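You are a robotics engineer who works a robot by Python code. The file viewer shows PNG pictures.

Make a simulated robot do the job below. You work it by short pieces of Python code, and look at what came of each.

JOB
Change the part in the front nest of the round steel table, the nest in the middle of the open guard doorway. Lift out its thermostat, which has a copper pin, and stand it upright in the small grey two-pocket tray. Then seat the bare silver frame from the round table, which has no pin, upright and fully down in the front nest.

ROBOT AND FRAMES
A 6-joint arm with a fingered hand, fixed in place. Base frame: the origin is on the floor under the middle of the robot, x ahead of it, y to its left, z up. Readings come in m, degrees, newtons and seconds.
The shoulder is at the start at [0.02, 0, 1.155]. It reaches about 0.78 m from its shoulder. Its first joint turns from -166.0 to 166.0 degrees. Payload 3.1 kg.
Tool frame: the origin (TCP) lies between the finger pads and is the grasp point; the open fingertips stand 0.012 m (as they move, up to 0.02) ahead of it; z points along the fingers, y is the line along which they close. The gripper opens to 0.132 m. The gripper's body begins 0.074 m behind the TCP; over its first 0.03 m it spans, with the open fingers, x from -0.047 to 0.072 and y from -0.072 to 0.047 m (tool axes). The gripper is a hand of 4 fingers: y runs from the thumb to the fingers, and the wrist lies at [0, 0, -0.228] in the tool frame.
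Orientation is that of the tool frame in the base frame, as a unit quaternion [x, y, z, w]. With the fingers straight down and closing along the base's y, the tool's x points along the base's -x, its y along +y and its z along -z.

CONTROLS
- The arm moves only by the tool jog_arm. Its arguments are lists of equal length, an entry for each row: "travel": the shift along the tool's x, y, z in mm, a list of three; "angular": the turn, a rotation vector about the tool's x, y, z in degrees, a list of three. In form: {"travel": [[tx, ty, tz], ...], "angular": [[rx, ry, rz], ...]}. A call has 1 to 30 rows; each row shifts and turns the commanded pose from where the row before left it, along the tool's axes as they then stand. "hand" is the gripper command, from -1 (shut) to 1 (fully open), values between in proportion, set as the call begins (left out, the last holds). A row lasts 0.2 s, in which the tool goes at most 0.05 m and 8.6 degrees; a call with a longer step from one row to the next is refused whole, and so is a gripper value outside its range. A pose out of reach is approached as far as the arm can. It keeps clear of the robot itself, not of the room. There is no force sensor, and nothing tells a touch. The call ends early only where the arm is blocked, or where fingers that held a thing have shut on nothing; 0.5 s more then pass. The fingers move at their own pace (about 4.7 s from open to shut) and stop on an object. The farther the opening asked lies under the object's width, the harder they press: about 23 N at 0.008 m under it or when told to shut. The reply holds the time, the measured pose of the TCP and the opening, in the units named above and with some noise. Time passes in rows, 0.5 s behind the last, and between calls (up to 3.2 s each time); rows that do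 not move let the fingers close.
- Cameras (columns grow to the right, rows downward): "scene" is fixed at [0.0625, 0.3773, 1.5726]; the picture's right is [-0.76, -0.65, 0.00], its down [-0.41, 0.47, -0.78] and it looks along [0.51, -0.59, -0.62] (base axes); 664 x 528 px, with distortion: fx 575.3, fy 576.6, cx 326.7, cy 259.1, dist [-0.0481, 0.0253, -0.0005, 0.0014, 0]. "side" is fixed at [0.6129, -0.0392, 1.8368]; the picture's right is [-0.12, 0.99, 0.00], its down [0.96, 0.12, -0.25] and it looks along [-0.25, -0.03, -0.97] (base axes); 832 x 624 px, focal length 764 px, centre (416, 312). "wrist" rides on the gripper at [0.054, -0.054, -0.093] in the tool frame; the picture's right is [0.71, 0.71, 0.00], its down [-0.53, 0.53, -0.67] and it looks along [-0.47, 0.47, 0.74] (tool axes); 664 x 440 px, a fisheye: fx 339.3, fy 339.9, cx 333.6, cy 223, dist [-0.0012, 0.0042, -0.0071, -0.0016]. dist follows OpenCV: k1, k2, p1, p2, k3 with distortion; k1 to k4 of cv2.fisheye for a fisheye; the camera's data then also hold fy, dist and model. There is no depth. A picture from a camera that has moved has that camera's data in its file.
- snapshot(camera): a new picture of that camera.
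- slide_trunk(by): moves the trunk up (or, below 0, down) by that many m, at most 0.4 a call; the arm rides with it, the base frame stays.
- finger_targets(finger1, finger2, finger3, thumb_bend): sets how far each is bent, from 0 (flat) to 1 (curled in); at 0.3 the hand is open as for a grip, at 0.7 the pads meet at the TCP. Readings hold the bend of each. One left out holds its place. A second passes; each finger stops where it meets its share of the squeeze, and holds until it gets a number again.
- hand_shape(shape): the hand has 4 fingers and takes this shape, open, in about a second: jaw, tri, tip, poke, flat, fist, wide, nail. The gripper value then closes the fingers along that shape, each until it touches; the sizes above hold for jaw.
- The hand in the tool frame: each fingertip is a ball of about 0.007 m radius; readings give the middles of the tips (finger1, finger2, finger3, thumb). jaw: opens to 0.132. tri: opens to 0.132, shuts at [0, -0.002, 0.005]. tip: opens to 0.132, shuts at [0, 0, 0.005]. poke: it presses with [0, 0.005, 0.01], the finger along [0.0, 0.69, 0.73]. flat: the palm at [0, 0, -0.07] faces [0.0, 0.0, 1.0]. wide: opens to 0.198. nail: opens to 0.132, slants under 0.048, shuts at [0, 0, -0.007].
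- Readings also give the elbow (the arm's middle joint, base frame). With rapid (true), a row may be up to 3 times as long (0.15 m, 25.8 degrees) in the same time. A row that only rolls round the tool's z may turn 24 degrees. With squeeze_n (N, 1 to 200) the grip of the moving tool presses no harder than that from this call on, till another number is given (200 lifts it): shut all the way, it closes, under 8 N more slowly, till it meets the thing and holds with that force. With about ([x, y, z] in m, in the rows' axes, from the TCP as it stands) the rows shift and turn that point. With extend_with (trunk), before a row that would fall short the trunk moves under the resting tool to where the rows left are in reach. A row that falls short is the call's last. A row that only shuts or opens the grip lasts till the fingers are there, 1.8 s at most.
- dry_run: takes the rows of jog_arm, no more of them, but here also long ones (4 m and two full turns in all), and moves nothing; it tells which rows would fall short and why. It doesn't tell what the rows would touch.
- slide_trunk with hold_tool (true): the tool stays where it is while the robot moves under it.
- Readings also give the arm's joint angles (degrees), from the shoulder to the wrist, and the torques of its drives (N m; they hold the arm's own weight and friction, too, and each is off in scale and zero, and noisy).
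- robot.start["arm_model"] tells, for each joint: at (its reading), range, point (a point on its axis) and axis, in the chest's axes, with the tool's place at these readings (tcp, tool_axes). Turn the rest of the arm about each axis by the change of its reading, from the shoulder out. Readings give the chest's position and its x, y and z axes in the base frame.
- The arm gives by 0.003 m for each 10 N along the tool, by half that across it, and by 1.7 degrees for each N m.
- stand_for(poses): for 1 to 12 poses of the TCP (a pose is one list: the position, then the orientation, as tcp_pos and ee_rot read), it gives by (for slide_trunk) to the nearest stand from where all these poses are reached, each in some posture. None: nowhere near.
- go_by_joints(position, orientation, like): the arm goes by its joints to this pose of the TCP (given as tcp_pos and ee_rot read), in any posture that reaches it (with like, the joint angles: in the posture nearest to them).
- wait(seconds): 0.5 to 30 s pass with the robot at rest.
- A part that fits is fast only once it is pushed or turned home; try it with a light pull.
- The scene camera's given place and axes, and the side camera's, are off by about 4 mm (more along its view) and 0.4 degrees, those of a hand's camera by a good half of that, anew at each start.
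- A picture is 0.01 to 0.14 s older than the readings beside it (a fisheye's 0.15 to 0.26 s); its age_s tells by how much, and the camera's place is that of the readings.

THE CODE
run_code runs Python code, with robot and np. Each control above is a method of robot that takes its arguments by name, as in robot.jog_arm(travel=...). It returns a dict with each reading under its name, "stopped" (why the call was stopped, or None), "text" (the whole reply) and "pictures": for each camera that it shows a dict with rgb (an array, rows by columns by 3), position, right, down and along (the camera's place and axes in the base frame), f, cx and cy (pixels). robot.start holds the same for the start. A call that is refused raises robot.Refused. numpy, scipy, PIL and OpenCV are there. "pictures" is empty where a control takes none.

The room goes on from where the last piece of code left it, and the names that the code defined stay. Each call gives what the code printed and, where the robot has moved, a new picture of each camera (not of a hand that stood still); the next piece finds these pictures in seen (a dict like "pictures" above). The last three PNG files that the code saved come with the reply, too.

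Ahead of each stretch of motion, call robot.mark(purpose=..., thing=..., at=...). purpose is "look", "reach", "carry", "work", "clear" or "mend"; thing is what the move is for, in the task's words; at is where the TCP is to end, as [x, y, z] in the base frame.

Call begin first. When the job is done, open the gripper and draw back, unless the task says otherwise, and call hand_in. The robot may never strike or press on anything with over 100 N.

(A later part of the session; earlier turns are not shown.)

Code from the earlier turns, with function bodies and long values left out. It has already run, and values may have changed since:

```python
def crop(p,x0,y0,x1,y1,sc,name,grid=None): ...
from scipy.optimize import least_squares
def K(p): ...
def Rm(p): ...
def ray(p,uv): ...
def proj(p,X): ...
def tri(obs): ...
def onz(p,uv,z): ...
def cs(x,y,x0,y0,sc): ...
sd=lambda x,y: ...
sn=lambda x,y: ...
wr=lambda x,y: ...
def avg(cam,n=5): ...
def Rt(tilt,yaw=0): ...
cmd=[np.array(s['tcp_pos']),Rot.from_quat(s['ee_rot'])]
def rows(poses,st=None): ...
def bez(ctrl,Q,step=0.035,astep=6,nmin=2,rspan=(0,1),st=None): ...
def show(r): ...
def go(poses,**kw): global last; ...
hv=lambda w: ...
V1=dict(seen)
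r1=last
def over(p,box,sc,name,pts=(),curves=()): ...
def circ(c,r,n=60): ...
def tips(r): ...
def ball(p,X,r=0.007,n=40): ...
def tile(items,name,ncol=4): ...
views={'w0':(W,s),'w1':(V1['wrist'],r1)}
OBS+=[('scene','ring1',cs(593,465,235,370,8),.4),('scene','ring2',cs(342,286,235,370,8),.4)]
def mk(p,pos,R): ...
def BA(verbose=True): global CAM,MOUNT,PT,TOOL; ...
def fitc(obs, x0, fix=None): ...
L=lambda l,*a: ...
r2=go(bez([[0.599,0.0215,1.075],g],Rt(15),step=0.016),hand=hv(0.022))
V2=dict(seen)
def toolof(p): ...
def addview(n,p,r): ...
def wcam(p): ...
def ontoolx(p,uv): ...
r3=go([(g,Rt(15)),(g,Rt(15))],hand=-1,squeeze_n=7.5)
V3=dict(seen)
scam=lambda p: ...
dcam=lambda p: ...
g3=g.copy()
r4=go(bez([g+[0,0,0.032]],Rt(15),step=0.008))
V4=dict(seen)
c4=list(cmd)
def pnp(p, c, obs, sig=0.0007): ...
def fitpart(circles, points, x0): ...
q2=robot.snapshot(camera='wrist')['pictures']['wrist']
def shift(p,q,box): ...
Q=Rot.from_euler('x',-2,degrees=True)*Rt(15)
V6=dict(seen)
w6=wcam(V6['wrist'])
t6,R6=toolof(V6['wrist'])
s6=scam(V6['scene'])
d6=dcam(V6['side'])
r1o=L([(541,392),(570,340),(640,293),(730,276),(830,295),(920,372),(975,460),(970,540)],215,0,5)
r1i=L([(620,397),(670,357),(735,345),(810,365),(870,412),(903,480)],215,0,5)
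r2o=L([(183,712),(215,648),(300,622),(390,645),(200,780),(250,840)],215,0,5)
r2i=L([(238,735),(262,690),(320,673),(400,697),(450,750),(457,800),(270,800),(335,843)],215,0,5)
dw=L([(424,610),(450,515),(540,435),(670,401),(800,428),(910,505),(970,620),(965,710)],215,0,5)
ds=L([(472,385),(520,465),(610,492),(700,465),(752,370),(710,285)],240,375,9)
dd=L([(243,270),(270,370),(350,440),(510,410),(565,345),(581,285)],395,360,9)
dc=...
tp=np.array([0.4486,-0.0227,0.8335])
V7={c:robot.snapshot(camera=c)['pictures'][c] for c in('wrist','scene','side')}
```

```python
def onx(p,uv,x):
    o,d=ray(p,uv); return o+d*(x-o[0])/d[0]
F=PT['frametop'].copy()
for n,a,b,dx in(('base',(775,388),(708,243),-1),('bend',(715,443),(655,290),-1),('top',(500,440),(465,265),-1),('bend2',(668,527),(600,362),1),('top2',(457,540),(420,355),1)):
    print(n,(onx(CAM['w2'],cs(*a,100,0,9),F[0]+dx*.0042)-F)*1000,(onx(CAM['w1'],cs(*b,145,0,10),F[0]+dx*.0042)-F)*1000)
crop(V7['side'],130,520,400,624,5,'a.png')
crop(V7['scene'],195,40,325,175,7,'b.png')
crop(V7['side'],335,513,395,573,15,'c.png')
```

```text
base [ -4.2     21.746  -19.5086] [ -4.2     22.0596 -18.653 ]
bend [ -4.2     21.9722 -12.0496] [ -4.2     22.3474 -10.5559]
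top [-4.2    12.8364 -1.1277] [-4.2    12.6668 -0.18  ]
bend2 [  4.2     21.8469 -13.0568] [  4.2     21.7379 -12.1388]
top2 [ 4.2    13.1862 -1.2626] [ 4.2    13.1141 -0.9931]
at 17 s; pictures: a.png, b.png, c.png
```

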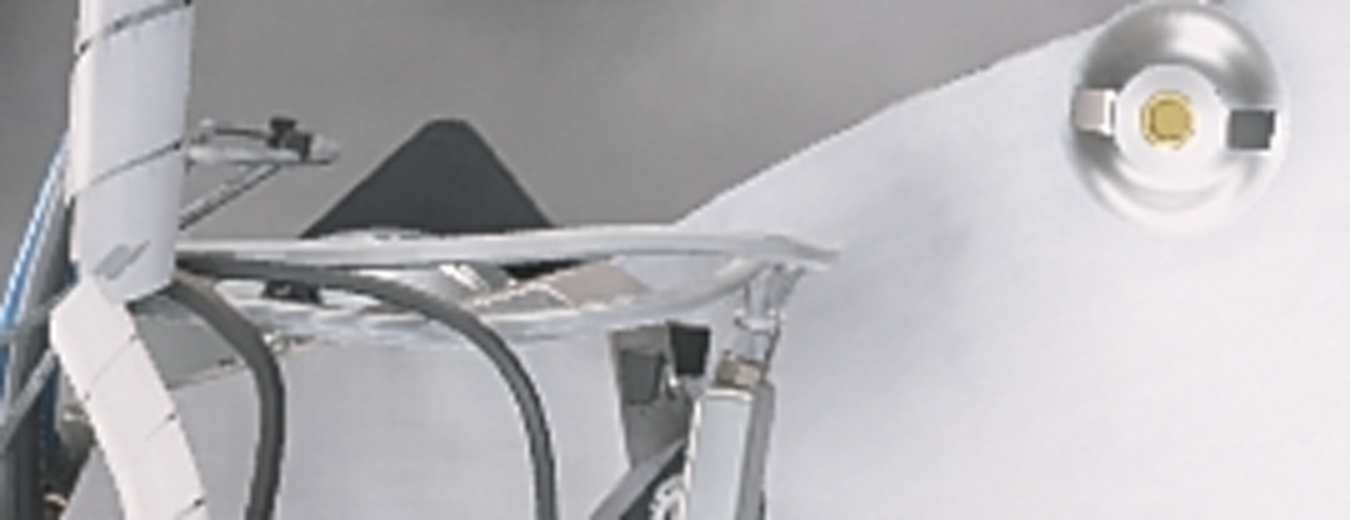

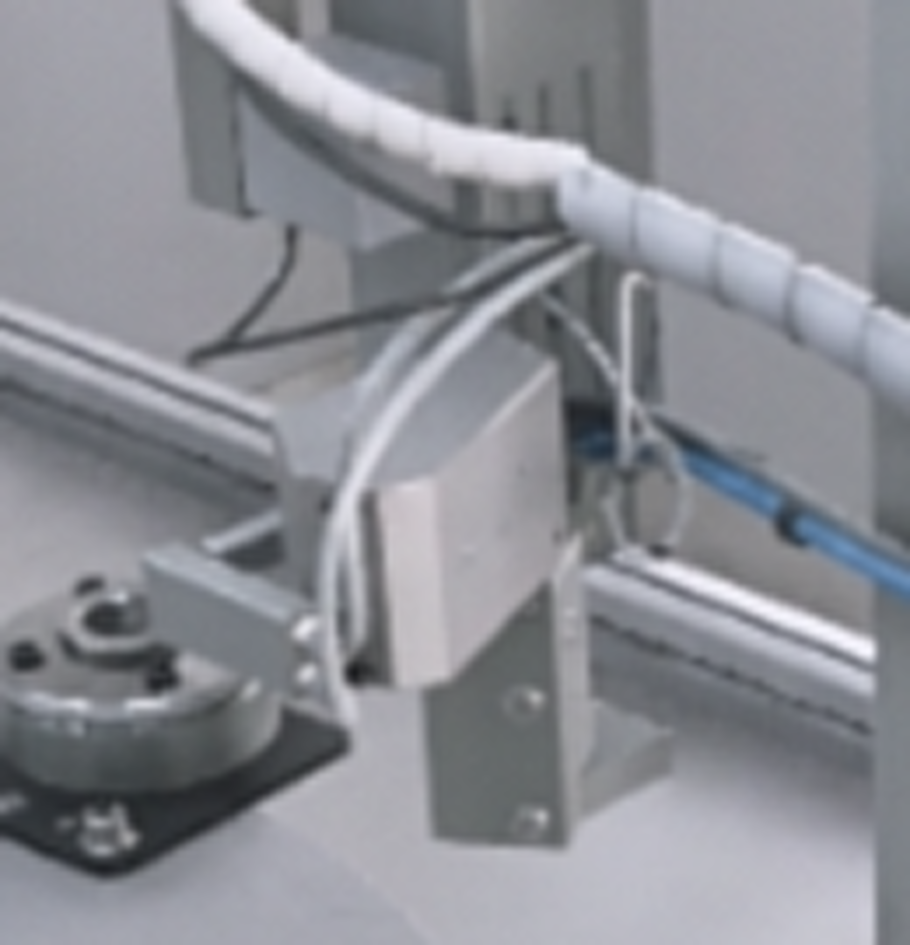

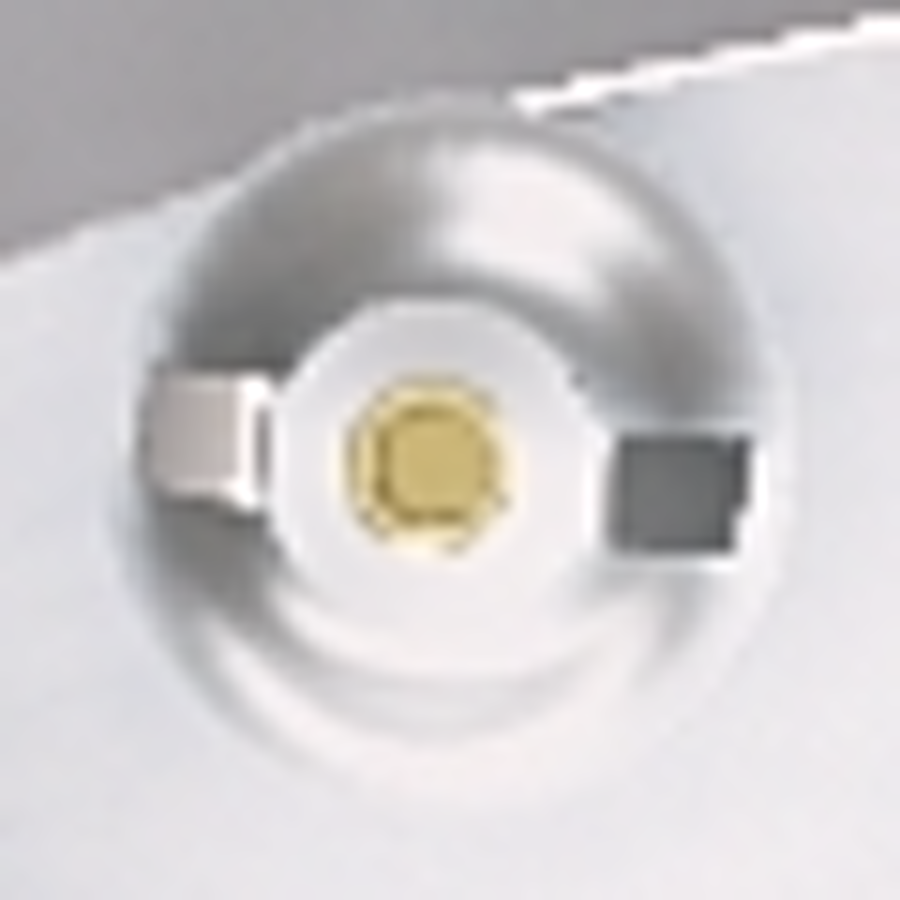

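```python
a_=lambda x,y:(CAM['side'],cs(x,y,130,520,5)); b_=lambda x,y:(CAM['scene'],cs(x,y,195,40,7))
print('tube tip',tri([a_(832,260),b_(348,722)]),'\nblock',tri([a_(750,395),b_(285,630)]),'\nbody corner',tri([a_(612,260),b_(445,683)]),tri([a_(545,280),b_(435,480)]),'\nhose end',tri([a_(125,290),b_(578,185)]))
for uv in[(435,838),(567,845)]: print([onx(*b_(*uv),x) for x in(.68,.70,.72)])
QF=Rt(27)
zt=QF.apply([0,0,1.])
gf=np.array([F[0],F[1],0.9755])-0.0055*zt; print('gf',gf)
pre=gf+[-0.012,0,0.040]
st=[tp-[0,0,.001],Q]
path=bez([[0.445,-0.023,0.93],[0.41,-0.03,1.09],[0.50,-0.085,1.10],pre],QF,step=0.042,rspan=(0.15,0.9),st=st)
for p,R in path: print(p,p+R.apply([-.103,0,-.009]),p+R.apply([.096,0,0]))
print(robot.dry_run(**rows(path+[(gf,QF),(gf+[0,0,.03],QF),(gf+[-.01,0.01,.065],QF)]))['text'])
```

```text
tube tip (array([ 0.6699, -0.1315,  1.1755]), [np.float64(1.5), np.float64(1.5)]) 
block (array([ 0.692 , -0.1378,  1.188 ]), [np.float64(0.7), np.float64(0.7)]) 
body corner (array([ 0.6759, -0.1673,  1.1694]), [np.float64(0.0), np.float64(0.0)]) (array([ 0.6752, -0.1682,  1.2168]), [np.float64(0.1), np.float64(0.1)]) 
hose end (array([ 0.6781, -0.2171,  1.2665]), [np.float64(0.8), np.float64(0.8)])
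[array([ 0.68  , -0.1642,  1.1308]), array([ 0.7   , -0.1817,  1.1165]), array([ 0.72  , -0.1993,  1.1021])]
[array([ 0.68  , -0.2051,  1.112 ]), array([ 0.7   , -0.224 ,  1.0971]), array([ 0.72  , -0.2428,  1.0821])]
gf [ 0.6486 -0.0894  0.9804]
[ 0.4484 -0.0227  0.8377] [ 0.5455 -0.0215  0.873 ] [ 0.3556 -0.0236  0.8129]
[ 0.4475 -0.0229  0.8524] [ 0.5447 -0.0216  0.8877] [ 0.3548 -0.0237  0.8275]
[ 0.4458 -0.0234  0.875 ] [ 0.543  -0.0222  0.9103] [ 0.3531 -0.0243  0.8502]
[ 0.4437 -0.0247  0.9042] [ 0.5406 -0.0235  0.9402] [ 0.3511 -0.0255  0.8787]
[ 0.4421 -0.0273  0.9384] [ 0.5382 -0.0262  0.9767] [ 0.3502 -0.0281  0.9107]
[ 0.4431 -0.032   0.976 ] [ 0.5382 -0.031   1.0168] [ 0.352  -0.0327  0.946 ]
[ 0.4503 -0.0399  1.0147] [ 0.5442 -0.0391  1.058 ] [ 0.36   -0.0405  0.9821]
[ 0.47   -0.0522  1.0478] [ 0.5627 -0.0515  1.0938] [ 0.3807 -0.0526  1.0128]
[ 0.5038 -0.0661  1.0631] [ 0.5951 -0.0656  1.1116] [ 0.4154 -0.0665  1.0257]
[ 0.5401 -0.0765  1.0612] [ 0.6301 -0.0762  1.112 ] [ 0.4527 -0.0768  1.0215]
[ 0.5724 -0.083   1.0517] [ 0.6612 -0.0829  1.1046] [ 0.486  -0.0832  1.0099]
[ 0.5991 -0.0867  1.0403] [ 0.6868 -0.0867  1.095 ] [ 0.5135 -0.0867  0.9968]
[ 0.6193 -0.0885  1.0301] [ 0.707  -0.0885  1.0849] [ 0.5337 -0.0885  0.9865]
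[ 0.6321 -0.0892  1.023 ] [ 0.7198 -0.0892  1.0778] [ 0.5466 -0.0892  0.9794]
[ 0.6366 -0.0894  1.0204] [ 0.7243 -0.0894  1.0752] [ 0.5511 -0.0894  0.9768]
every row is in reach
fingertips at the last pose, as now bent (base frame): [[0.566, -0.079, 1.008], [0.639, -0.072, 1.043], [0.712, -0.079, 1.082], [0.64, -0.089, 1.042]]
at 17 s; pictures: scene, wrist, side
```

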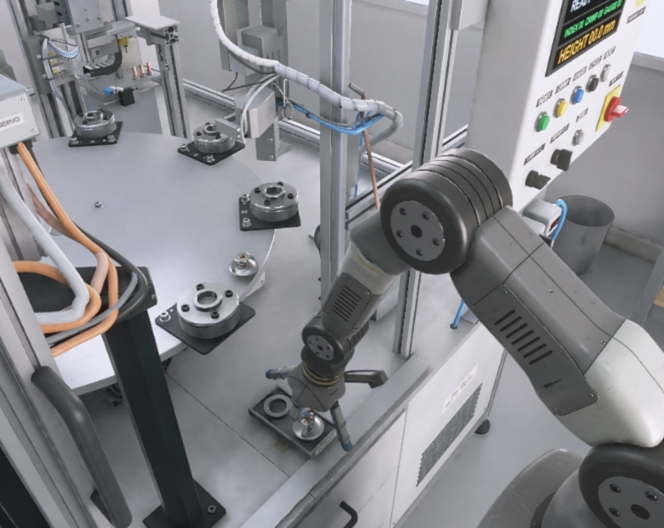

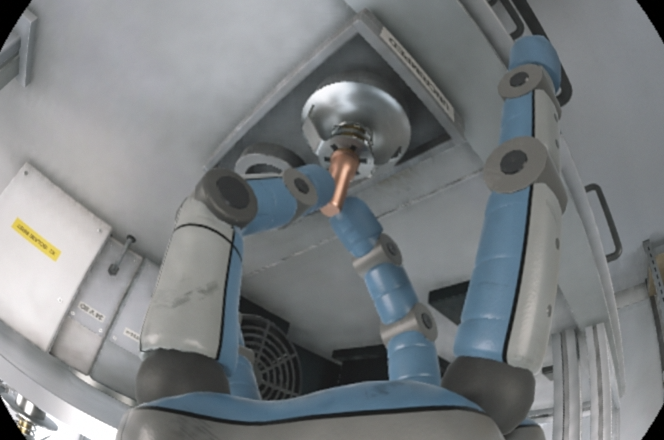

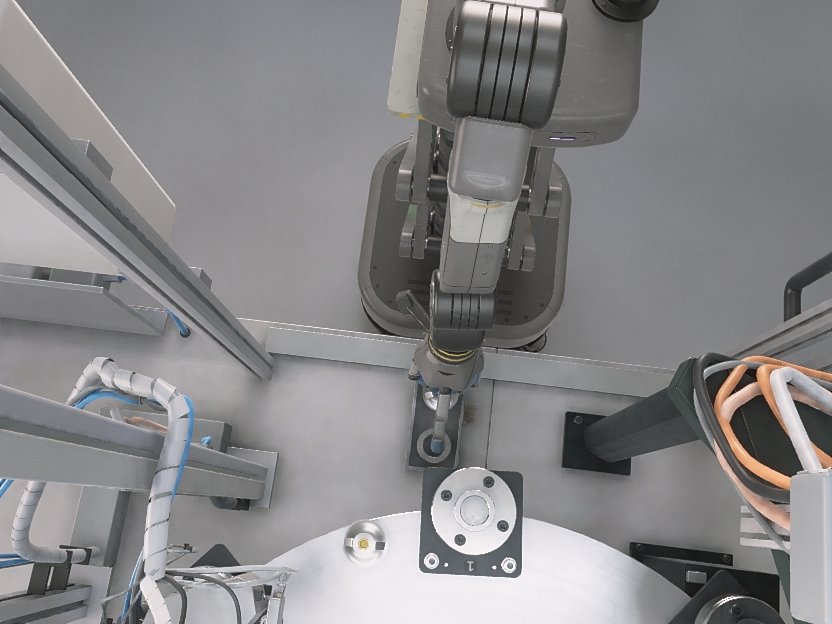

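```python
robot.mark(purpose='clear',thing='thermostat in the tray',at=(tp-[0,0,.001]).tolist())
r8=go([(tp-[0,0,.001],Q),(tp-[0,0,.001],Q)],hand=hv(0.030))
V8={c:robot.snapshot(camera=c)['pictures'][c] for c in('wrist','scene')}
print(shift(V7['wrist'],V8['wrist'],(322,138,370,180)),toolof(V8['wrist'])[0])
over(wcam(V8['wrist']),(215,0,465,260),4,'a.png')
```

```text
stopped None
clock 17.7
tcp_pos [0.4476, -0.0242, 0.8315]
ee_rot [-0.002, 0.991, -0.016, 0.132]
opening 0.0293
bend [0.14, 0.64, 0.14, 0.61]
fingertips [[0.088, -0.0001, -0.0016], [-0.0008, 0.0174, 0.0044], [-0.0882, 0.0003, -0.0027], [0.0, -0.0199, 0.0038]]
joint angles [2.6, 52.7, 0.0, 106.3, -9.9, 5.8, -83.2]
joint torques [1.12, -10.92, -1.21, -2.0, 0.05, -0.2, -0.04]
chest position [0.0016, 0.001, 1.1534]
cmd [ 0.4486 -0.0227  0.8325] err mm [-1.  -1.5 -1. ] rot err [ 0.152  -0.1743 -0.0091]
(array([-5.6,  5.8]), 0.8686035871505737) [ 0.4489 -0.0227  0.8325]
at 18 s; pictures: scene, wrist, side, a.png
```

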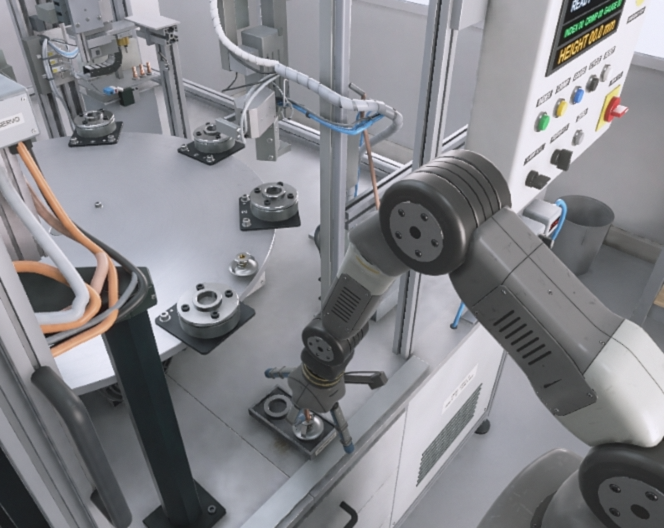

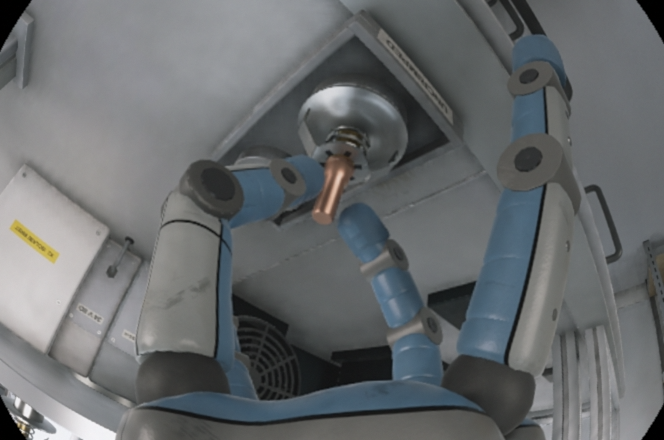

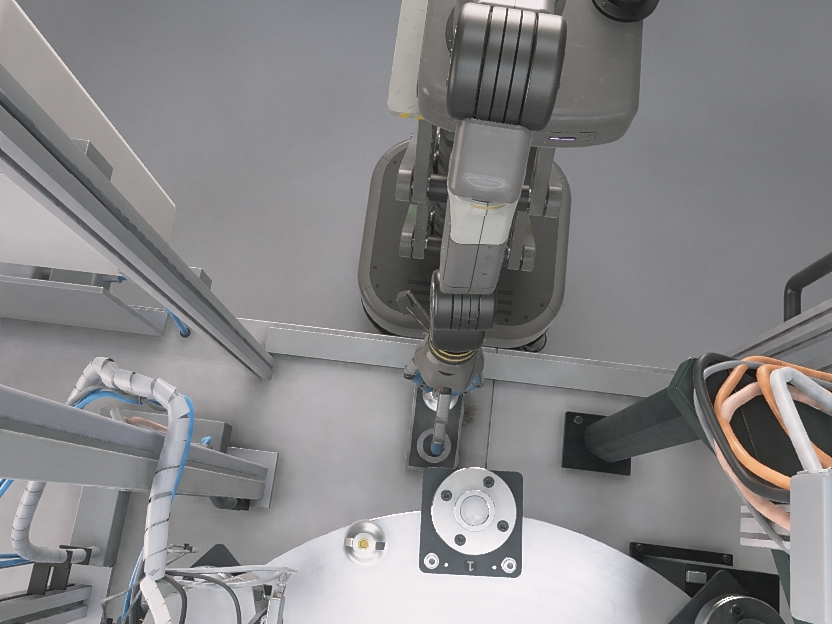

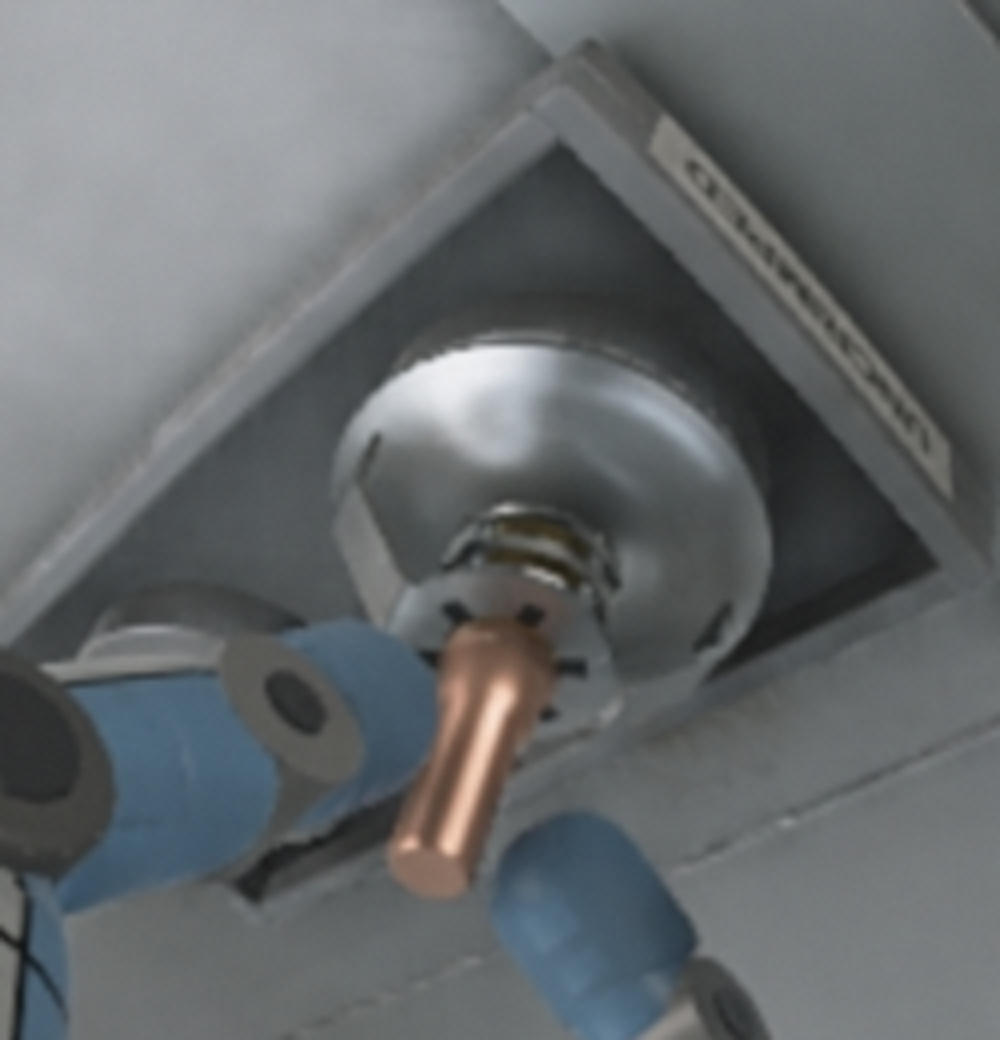

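```python
pre=gf+[-0.010,0,0.036]
path=bez([[0.440,-0.023,0.93],[0.40,-0.03,1.09],[0.50,-0.087,1.10],pre],QF,step=0.042,rspan=(0.2,0.9))
d=robot.dry_run(**rows(path)); print(d['text'])
if 'every row is in reach' in d['text']:
    robot.mark(purpose='reach',thing='bare silver frame',at=gf.tolist())
    r9=go(path,hand=hv(0.066))
V9={c:robot.snapshot(camera=c)['pictures'][c] for c in('wrist','scene','side')}; c9=list(cmd)
print(toolof(V9['wrist'])[0])
w9=wcam(V9['wrist'])
over(w9,(235,30,535,280),4,'a.png',[PT[k] for k in PT],[circ([*F[:2],.9745],.0247),circ(F,.0118)])
over(scam(V9['scene']),(240,375,350,470),9,'b.png')
```

```text
every row is in reach
fingertips at the last pose, as now bent (base frame): [[0.559, -0.089, 0.979], [0.64, -0.071, 1.013], [0.715, -0.089, 1.059], [0.64, -0.109, 1.013]]
stopped None
clock 21.0
tcp_pos [0.6375, -0.0898, 1.0173]
ee_rot [-0.001, 0.973, 0.0, 0.231]
opening 0.0654
bend [0.07, 0.5, 0.07, 0.5]
fingertips [[0.0935, 0.0003, -0.0072], [-0.0001, 0.0391, 0.0056], [-0.0949, 0.0009, -0.0066], [-0.0006, -0.0386, 0.0054]]
joint angles [10.0, 58.8, 0.0, 48.0, 6.2, 46.9, -103.3]
joint torques [0.99, -14.16, -1.02, -4.04, 0.15, -0.36, -0.01]
chest position [0.0021, 0.0008, 1.1534]
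cmd [ 0.6386 -0.0894  1.0164] err mm [-1.1372 -0.4178  0.8995] rot err [-0.0267  0.2893  0.1114]
[ 0.6377 -0.0893  1.017 ]
at 21 s; pictures: scene, wrist, side, a.png, b.png
```

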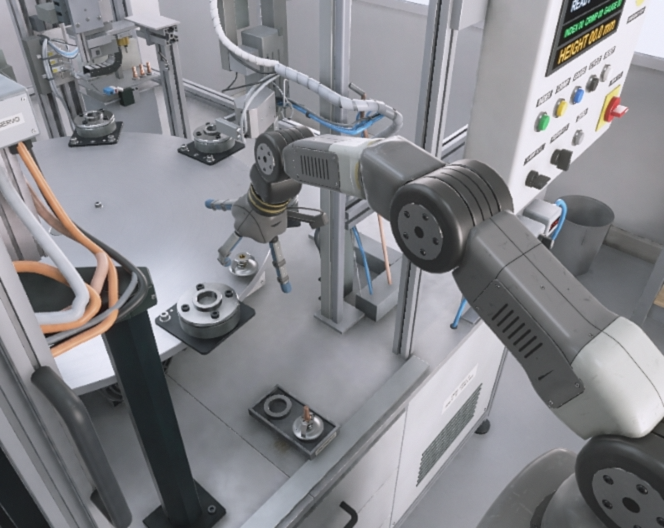

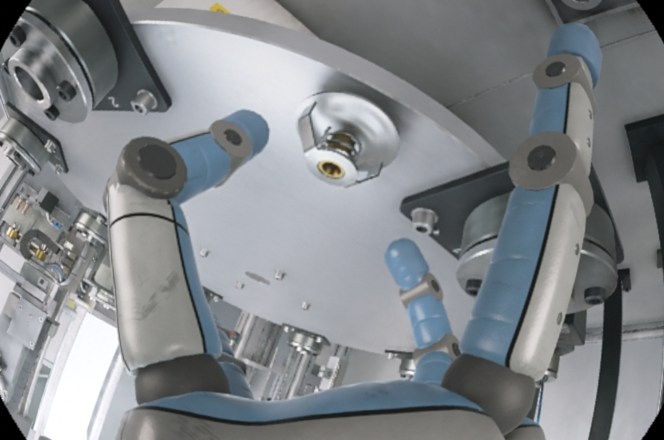

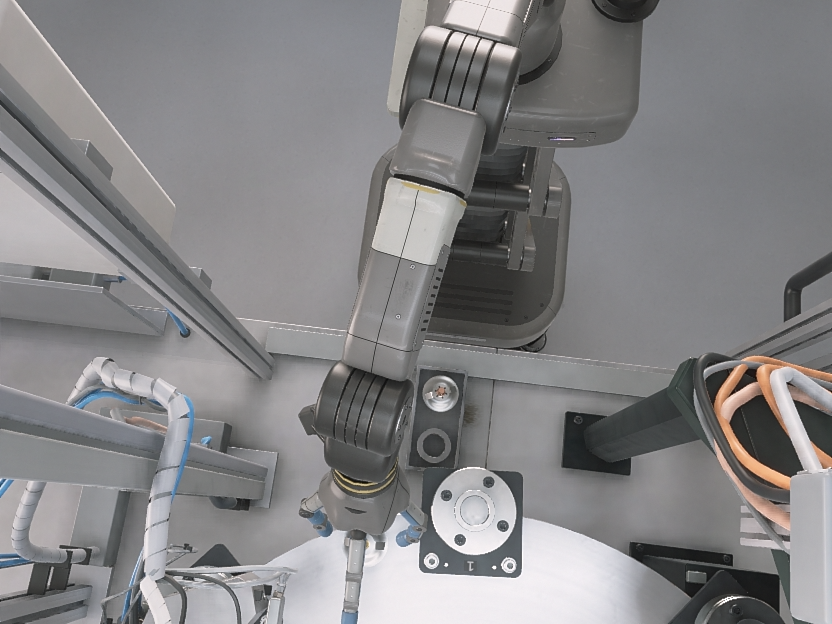

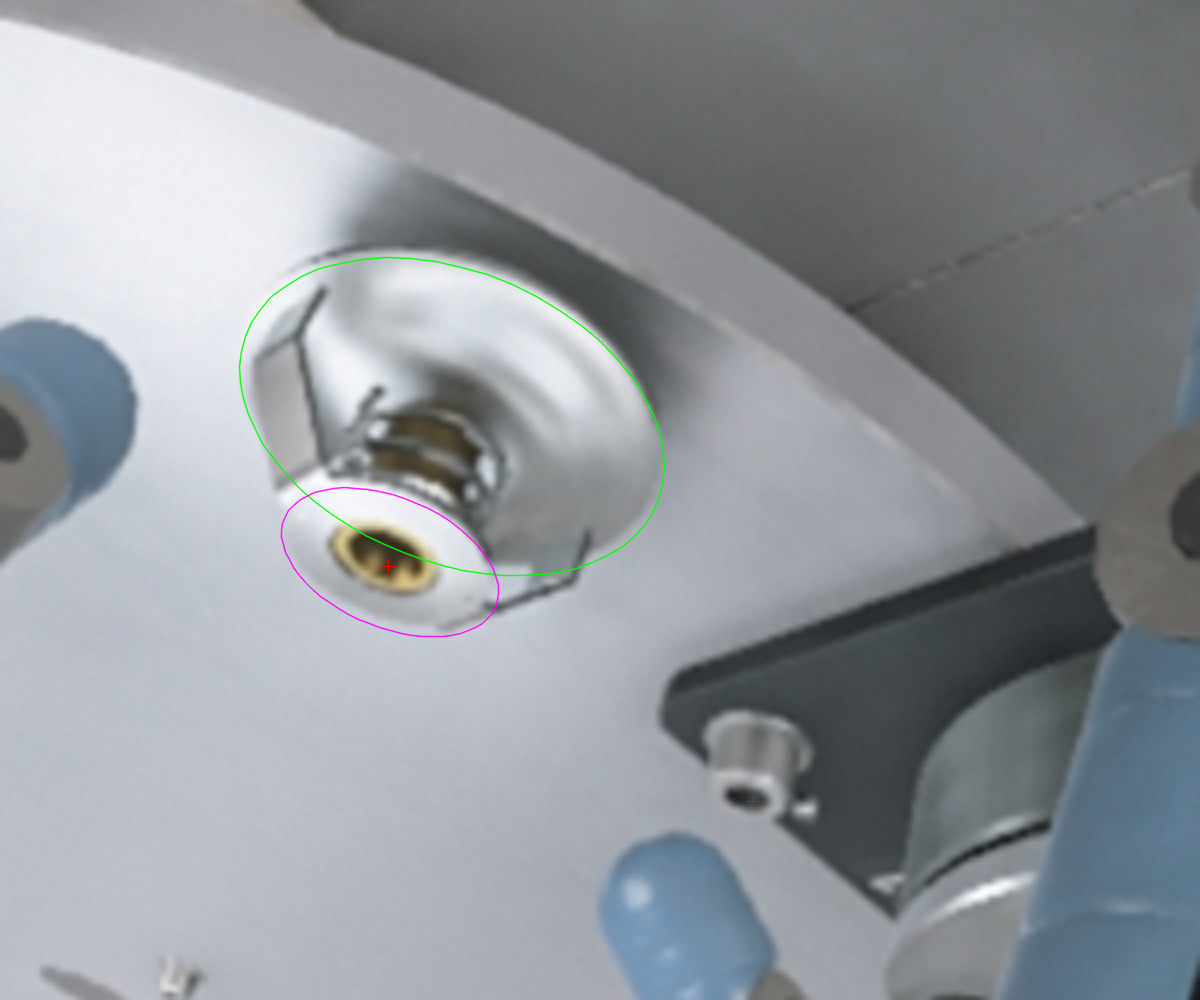

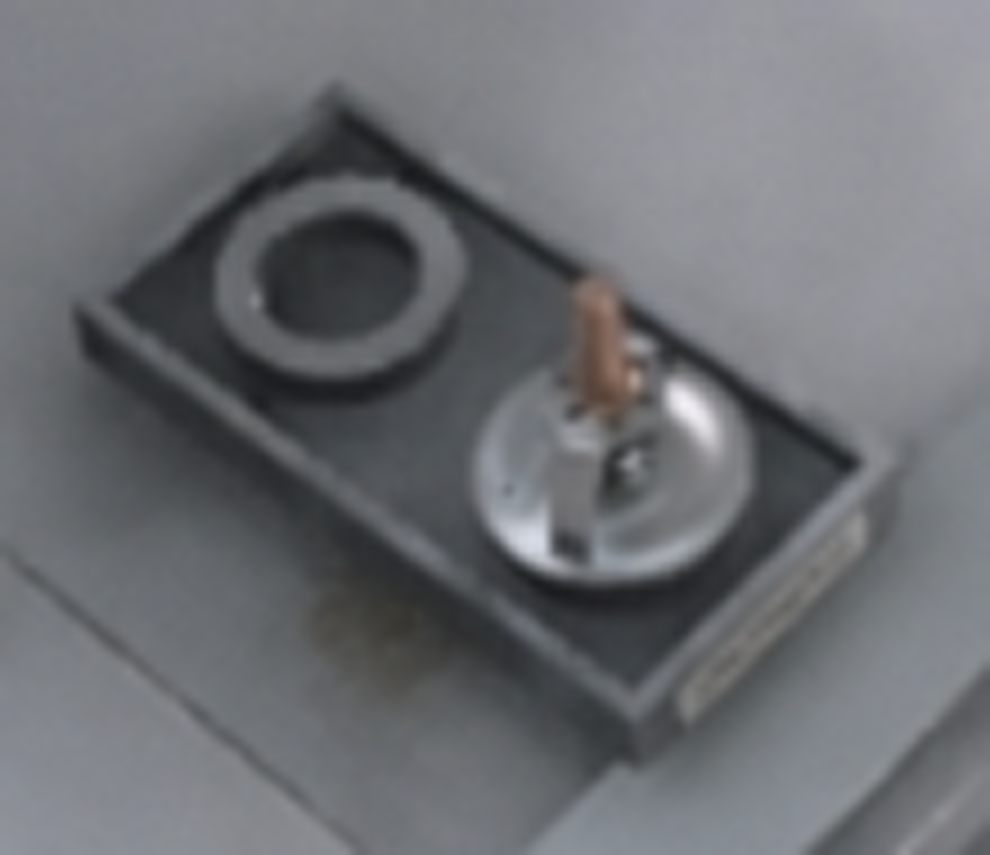

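```python
def addview(n,p,r,c):
    q=dict(r); q['tcp_pos']=(toolof(p)[0]+np.array(r['tcp_pos'])+2*(np.array(c)+[-.0005,-.0005,.0007]))/4; views[n]=(p,q); print(n,q['tcp_pos'],(q['tcp_pos']-c)*1000)
addview('w1',V1['wrist'],r1,[.59,.021,1.1]);addview('w2',V2['wrist'],r2,[.6007,.0216,1.0525]);addview('w3',V3['wrist'],r3,g3);addview('w4',V4['wrist'],r4,c4[0]);addview('w9',V9['wrist'],r9,c9[0])
for k,v in dict(boltA=(353,118),boltB=(777,306),sbolt2=(50,291)).items(): OBS.append(('w3',k,cs(*v,230,40,4),.6))
for k,v in dict(boltA=(423,161),boltB=(780,320),sbolt2=(129,339)).items(): OBS.append(('w4',k,cs(*v,230,0,4),.6))
for k,v in dict(frametop=(385,558),sbolt2=(746,797)).items(): OBS.append(('w9',k,cs(*v,235,30,4),.5))
OBS=[o for o in OBS if o[:2]!=('w2','frametop')]+[('w2','frametop',cs(314,378,100,0,9),.6)]
BA()
F=PT['frametop'].copy(); w9=CAM['w9']; print('tool-cmd',(TOOL['w9'][0]-c9[0])*1000)
rim9=L([(290,272),(340,253),(400,248),(480,266),(560,308),(630,375),(664,460),(645,525),(600,555)],235,30,4)
print(fitc([(w9,rim9)],[*F[:2],.974,.0247],{0:F[0],1:F[1]}),fitc([(w9,rim9),(CAM['side'],L([(450,92),(110,470),(797,440),(470,805),(230,185),(700,205)],335,513,15))],[*F[:2],.974,.0247]))
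for n,a,dx in(('base-',(325,289),-1),('bend-',(300,337),-1),('base+',(588,530),-1),('bend+',(574,581),-1)): print(n,onx(w9,cs(*a,235,30,4),F[0]+dx*.0042))
over(dcam(V9['side']),(405,360,475,430),12,'a.png')
over(w9,(280,80,415,200),8,'b.png')
```

```text
w1 [0.5898 0.0208 1.101 ] [-0.2469 -0.2037  1.0043]
w2 [0.6002 0.021  1.053 ] [-0.495  -0.6442  0.4807]
w3 [0.6015 0.0224 1.0521] [-0.2938 -0.2011  0.8917]
w4 [0.6015 0.0221 1.0839] [-0.2854 -0.5184  0.7407]
w9 [ 0.6379 -0.0897  1.0171] [-0.7712 -0.3271  0.73  ]
params [[ 0.33 -0.22  0.19  0.17  0.1   0.22]
 [-0.96 -0.2  -0.02  0.3  -0.41  0.01]
 [-0.01 -0.09  1.15 -0.7  -1.8   0.17]
 [ 0.76  0.48  0.26  0.49 -0.82 -0.29]
 [ 0.73  0.55 -0.74  0.45  0.18 -0.04]
 [-0.61 -0.36  0.3  -0.37 -0.12  0.1 ]
 [-0.71 -0.37 -0.29 -0.14  0.05 -0.01]
 [ 0.66 -0.69  0.42 -0.15 -0.13 -0.06]
 [-0.74  0.45 -0.01 -0.07  0.13  0.32]] rms 0.49161323817675723 mount [ 0.054  -0.0542 -0.0907]
boltA [ 0.5913 -0.0091  1.005 ] [0.7 0.5 1. ]
boltB [0.5719 0.0341 1.0053] [0.6 0.6 0.9]
boltC [0.6149 0.0534 1.0057] [0.8 0.6 1. ]
boltD [0.6346 0.0099 1.0052] [0.8 0.6 1. ]
frametop [ 0.6514 -0.09    0.9934] [0.8 0.6 0.8]
pintop [0.6026 0.0222 1.0587] [0.7 0.6 0.7]
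ring1 [ 0.4505 -0.0247  0.7845] [1.  1.  1.9]
ring2 [ 0.5224 -0.0248  0.7805] [1.1 1.  1.9]
sbolt [0.6546 0.0677 0.9775] [0.9 0.7 1.1]
sbolt2 [ 0.6616 -0.0157  0.9755] [0.8 0.6 0.8]
big ('w0', 'sbolt2', (286.2, 251.2)) [-0.7862  2.0206]
tool-cmd [-1.2136 -0.057   0.7265]
(array([ 0.6514, -0.09  ,  0.9741,  0.0253]), 0.47) (array([ 0.6514, -0.0899,  0.974 ,  0.0252]), 0.55)
base- [ 0.6472 -0.1112  0.9741]
bend- [ 0.6472 -0.111   0.9816]
base+ [ 0.6472 -0.0692  0.9741]
bend+ [ 0.6472 -0.0689  0.9816]
at 21 s; pictures: a.png, b.png
```

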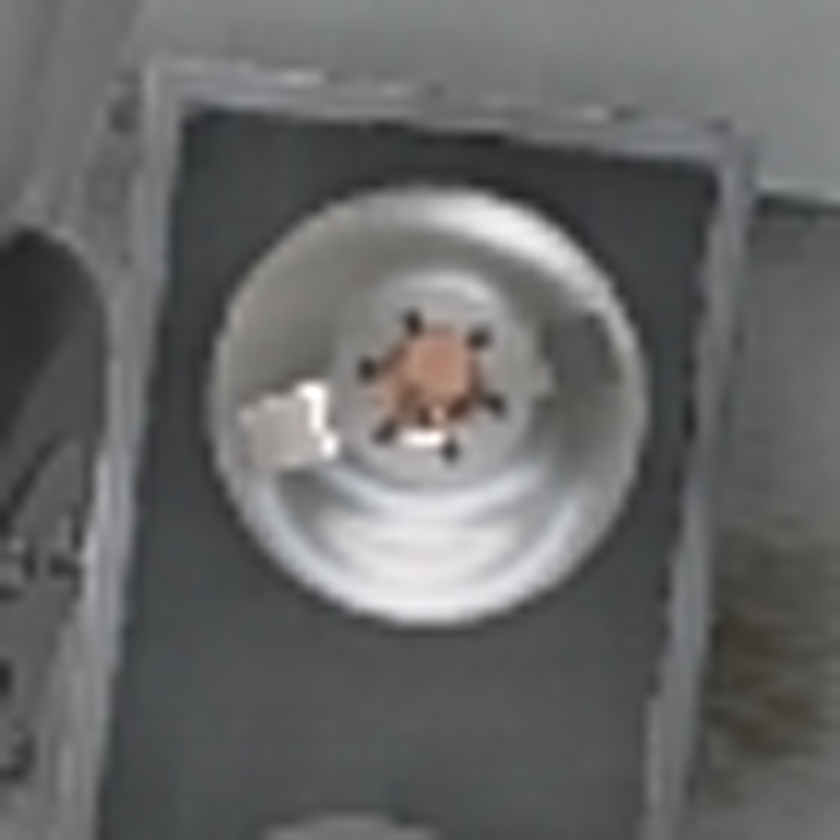

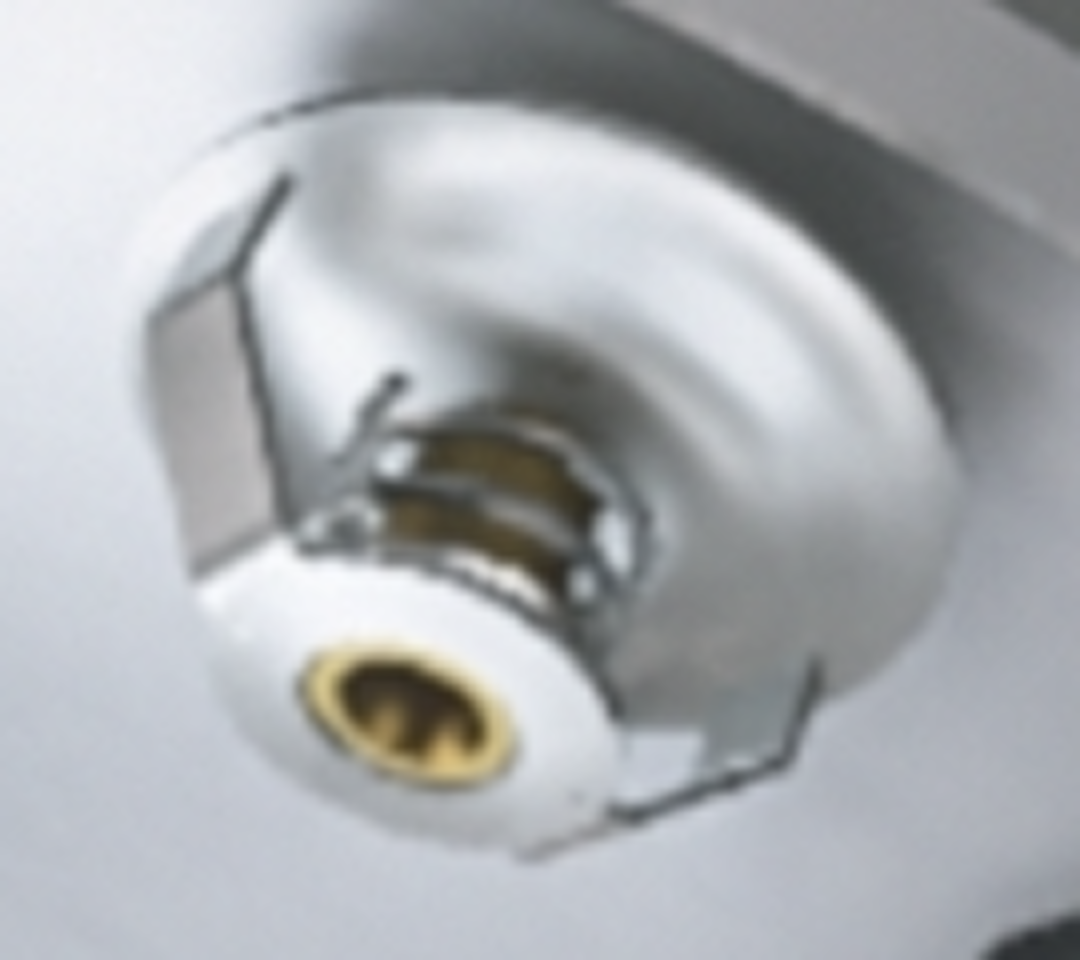

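```python
gf=np.array([0.6497,-0.0897,0.9781])
robot.mark(purpose='reach',thing='bare silver frame',at=gf.tolist())
r10=go(bez([gf+[-.003,0,.018],gf],QF,step=0.012))
V10={c:robot.snapshot(camera=c)['pictures'][c] for c in('wrist','scene','side')}; c10=list(cmd)
print(toolof(V10['wrist'])[0])
def wat(p,t):
    R=toolof(p)[1]; return mk(p,np.array(t)+R.apply(MOUNT[0]),R.apply(MOUNT[1]))
t10=gf+[-.0009,-.0002,.0007]; w10=wat(V10['wrist'],t10); R10=toolof(V10['wrist'])[1]
TT=t10+R10.apply(r10['fingertips']); print(TT)
over(w10,(205,80,475,310),4,'a.png',[PT[k] for k in PT],[circ([*F[:2],.974],.025),ball(w10,TT[1]),ball(w10,TT[3]),np.linspace(TT[1],TT[3],10)])
over(scam(V10['scene']),(200,215,300,315),9,'b.png')
over(dcam(V10['side']),(300,480,440,590),7,'c.png')
```

```text
stopped None
clock 22.3
tcp_pos [0.6483, -0.091, 0.9788]
ee_rot [-0.001, 0.973, 0.001, 0.232]
opening 0.0654
bend [0.07, 0.5, 0.07, 0.5]
fingertips [[0.0935, 0.0003, -0.0072], [-0.0001, 0.0391, 0.0056], [-0.0949, 0.0009, -0.0066], [-0.0006, -0.0386, 0.0054]]
joint angles [9.8, 66.1, 0.0, 41.9, 6.2, 45.6, -103.2]
joint torques [0.99, -14.59, -1.23, -3.93, 0.09, -0.4, -0.03]
chest position [0.0021, 0.0007, 1.1534]
cmd [ 0.6497 -0.0897  0.9781] err mm [-1.4 -1.3  0.7] rot err [0.0847 0.1779 0.1381]
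[ 0.6503 -0.0899  0.9775]
[[ 0.5622 -0.0897  0.9429]
 [ 0.6514 -0.0508  0.9739]
 [ 0.7304 -0.0889  1.0277]
 [ 0.6519 -0.1285  0.9742]]
at 22 s; pictures: scene, wrist, side, a.png, b.png, c.png
```

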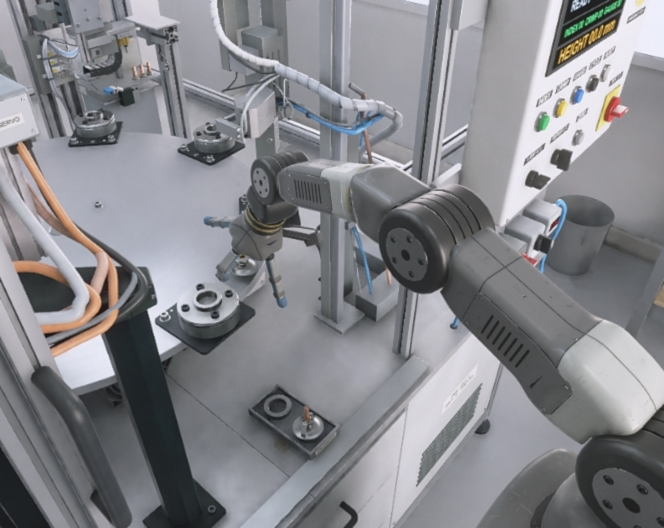

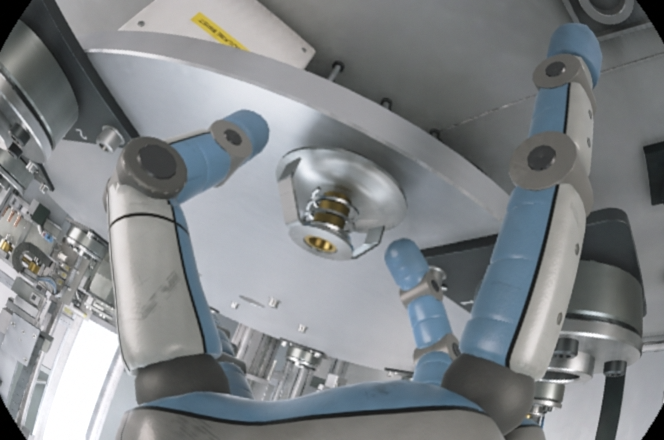

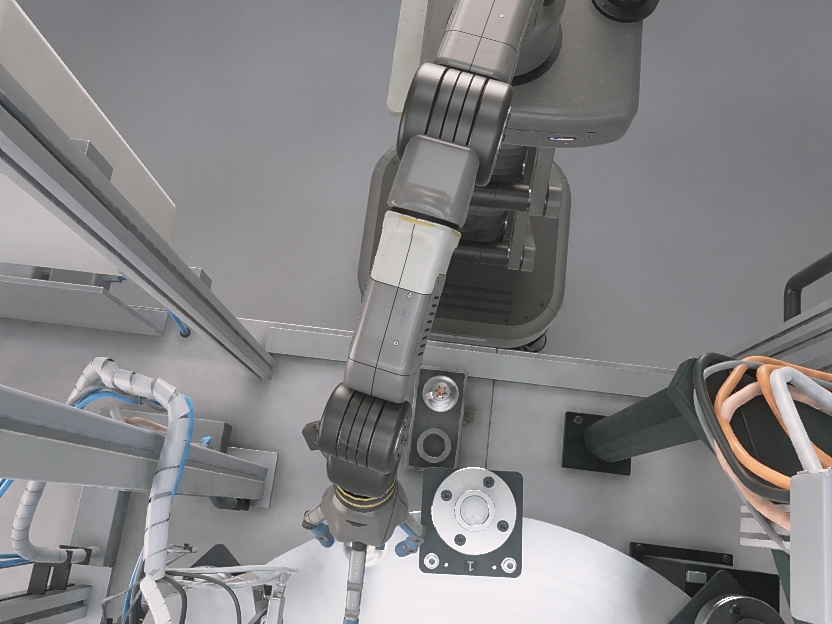

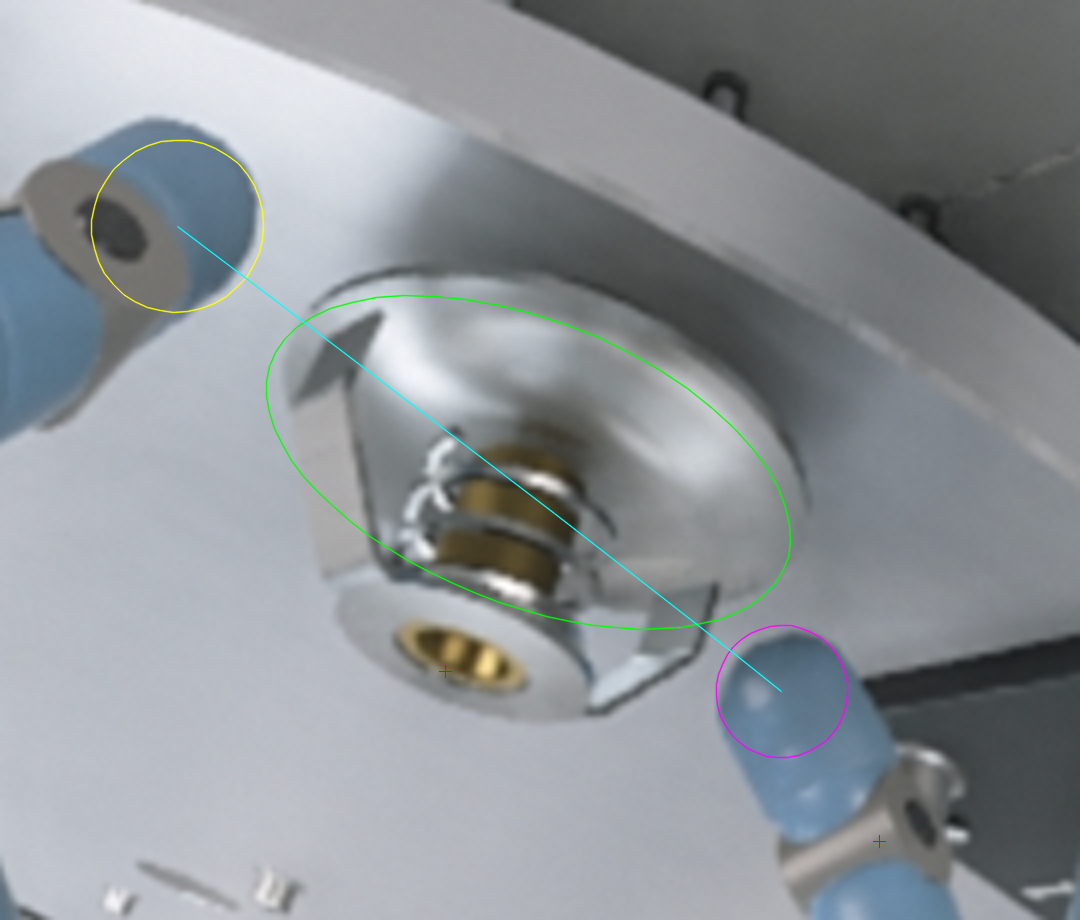

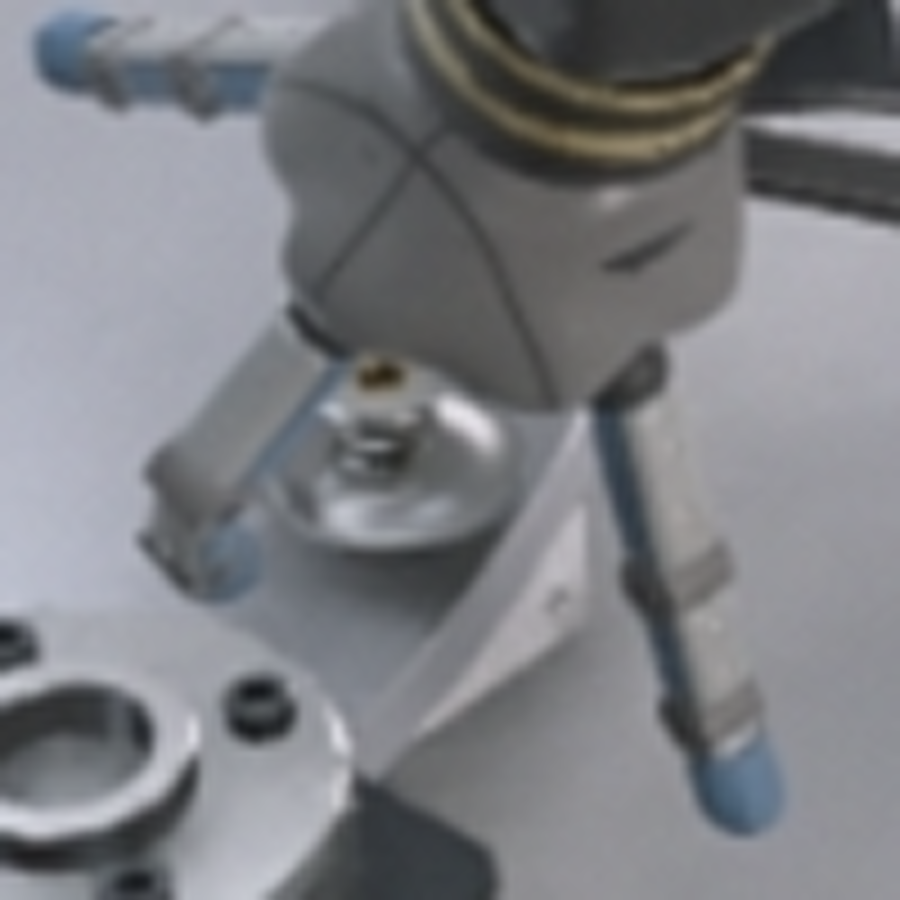

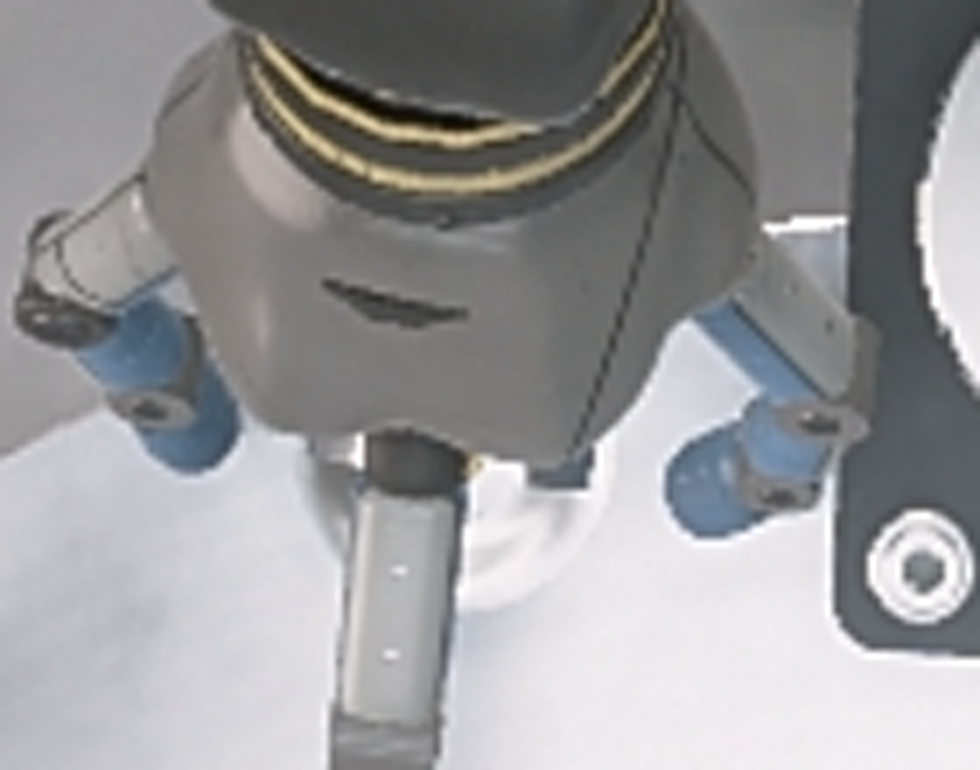

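```python
rim10=L([(312,307),(360,278),(430,265),(520,272),(620,303),(710,358),(780,430),(807,500),(795,555),(750,598)],205,80,4)
def res(x):
    p=wat(V10['wrist'],t10+x*.001); r=list(x/1.5)
    for uv in rim10:
        X=onz(p,uv,.974); r.append((np.linalg.norm(X[:2]-F[:2])-.0253)/.0006)
    r+=list((proj(p,F)[0]-cs(461,655,205,80,4))/.6)
    for X,uv in(([.6472,-.1112,.9741],(383,312)),([.6472,-.111,.9816],(349,378)),([.6472,-.0692,.9741],(718,584)),([.6472,-.0689,.9816],(697,655))): r+=list((proj(p,X)[0]-cs(*uv,205,80,4))/.8)
    return np.array(r)
o=least_squares(res,np.zeros(3)); print(o.x,o.fun.round(1))
print([onz(CAM['side'],cs(*uv,300,480,7),.974) for uv in((192,422),(715,487))])
print('thumb',ontoolx(V10['wrist'],cs(168,212,205,80,4)),'f2',ontoolx(V10['wrist'],cs(785,697,205,80,4)))
```

```text
[2.5676 0.7168 0.8913] [ 1.7  0.5  0.6 -1.  -0.2  0.5  1.1  1.4  0.7  0.  -0.8 -1.3 -0.6 -0.1
 -0.3  0.1 -1.1  0.1  1.1 -0.4 -0.8  0.4 -1.1]
[array([ 0.6535, -0.1303,  0.974 ]), array([ 0.6532, -0.0488,  0.974 ])]
thumb [ 0.     -0.04    0.0052] f2 [-0.      0.0395  0.0049]
at 22 s; pictures: none, as the robot has not moved
```

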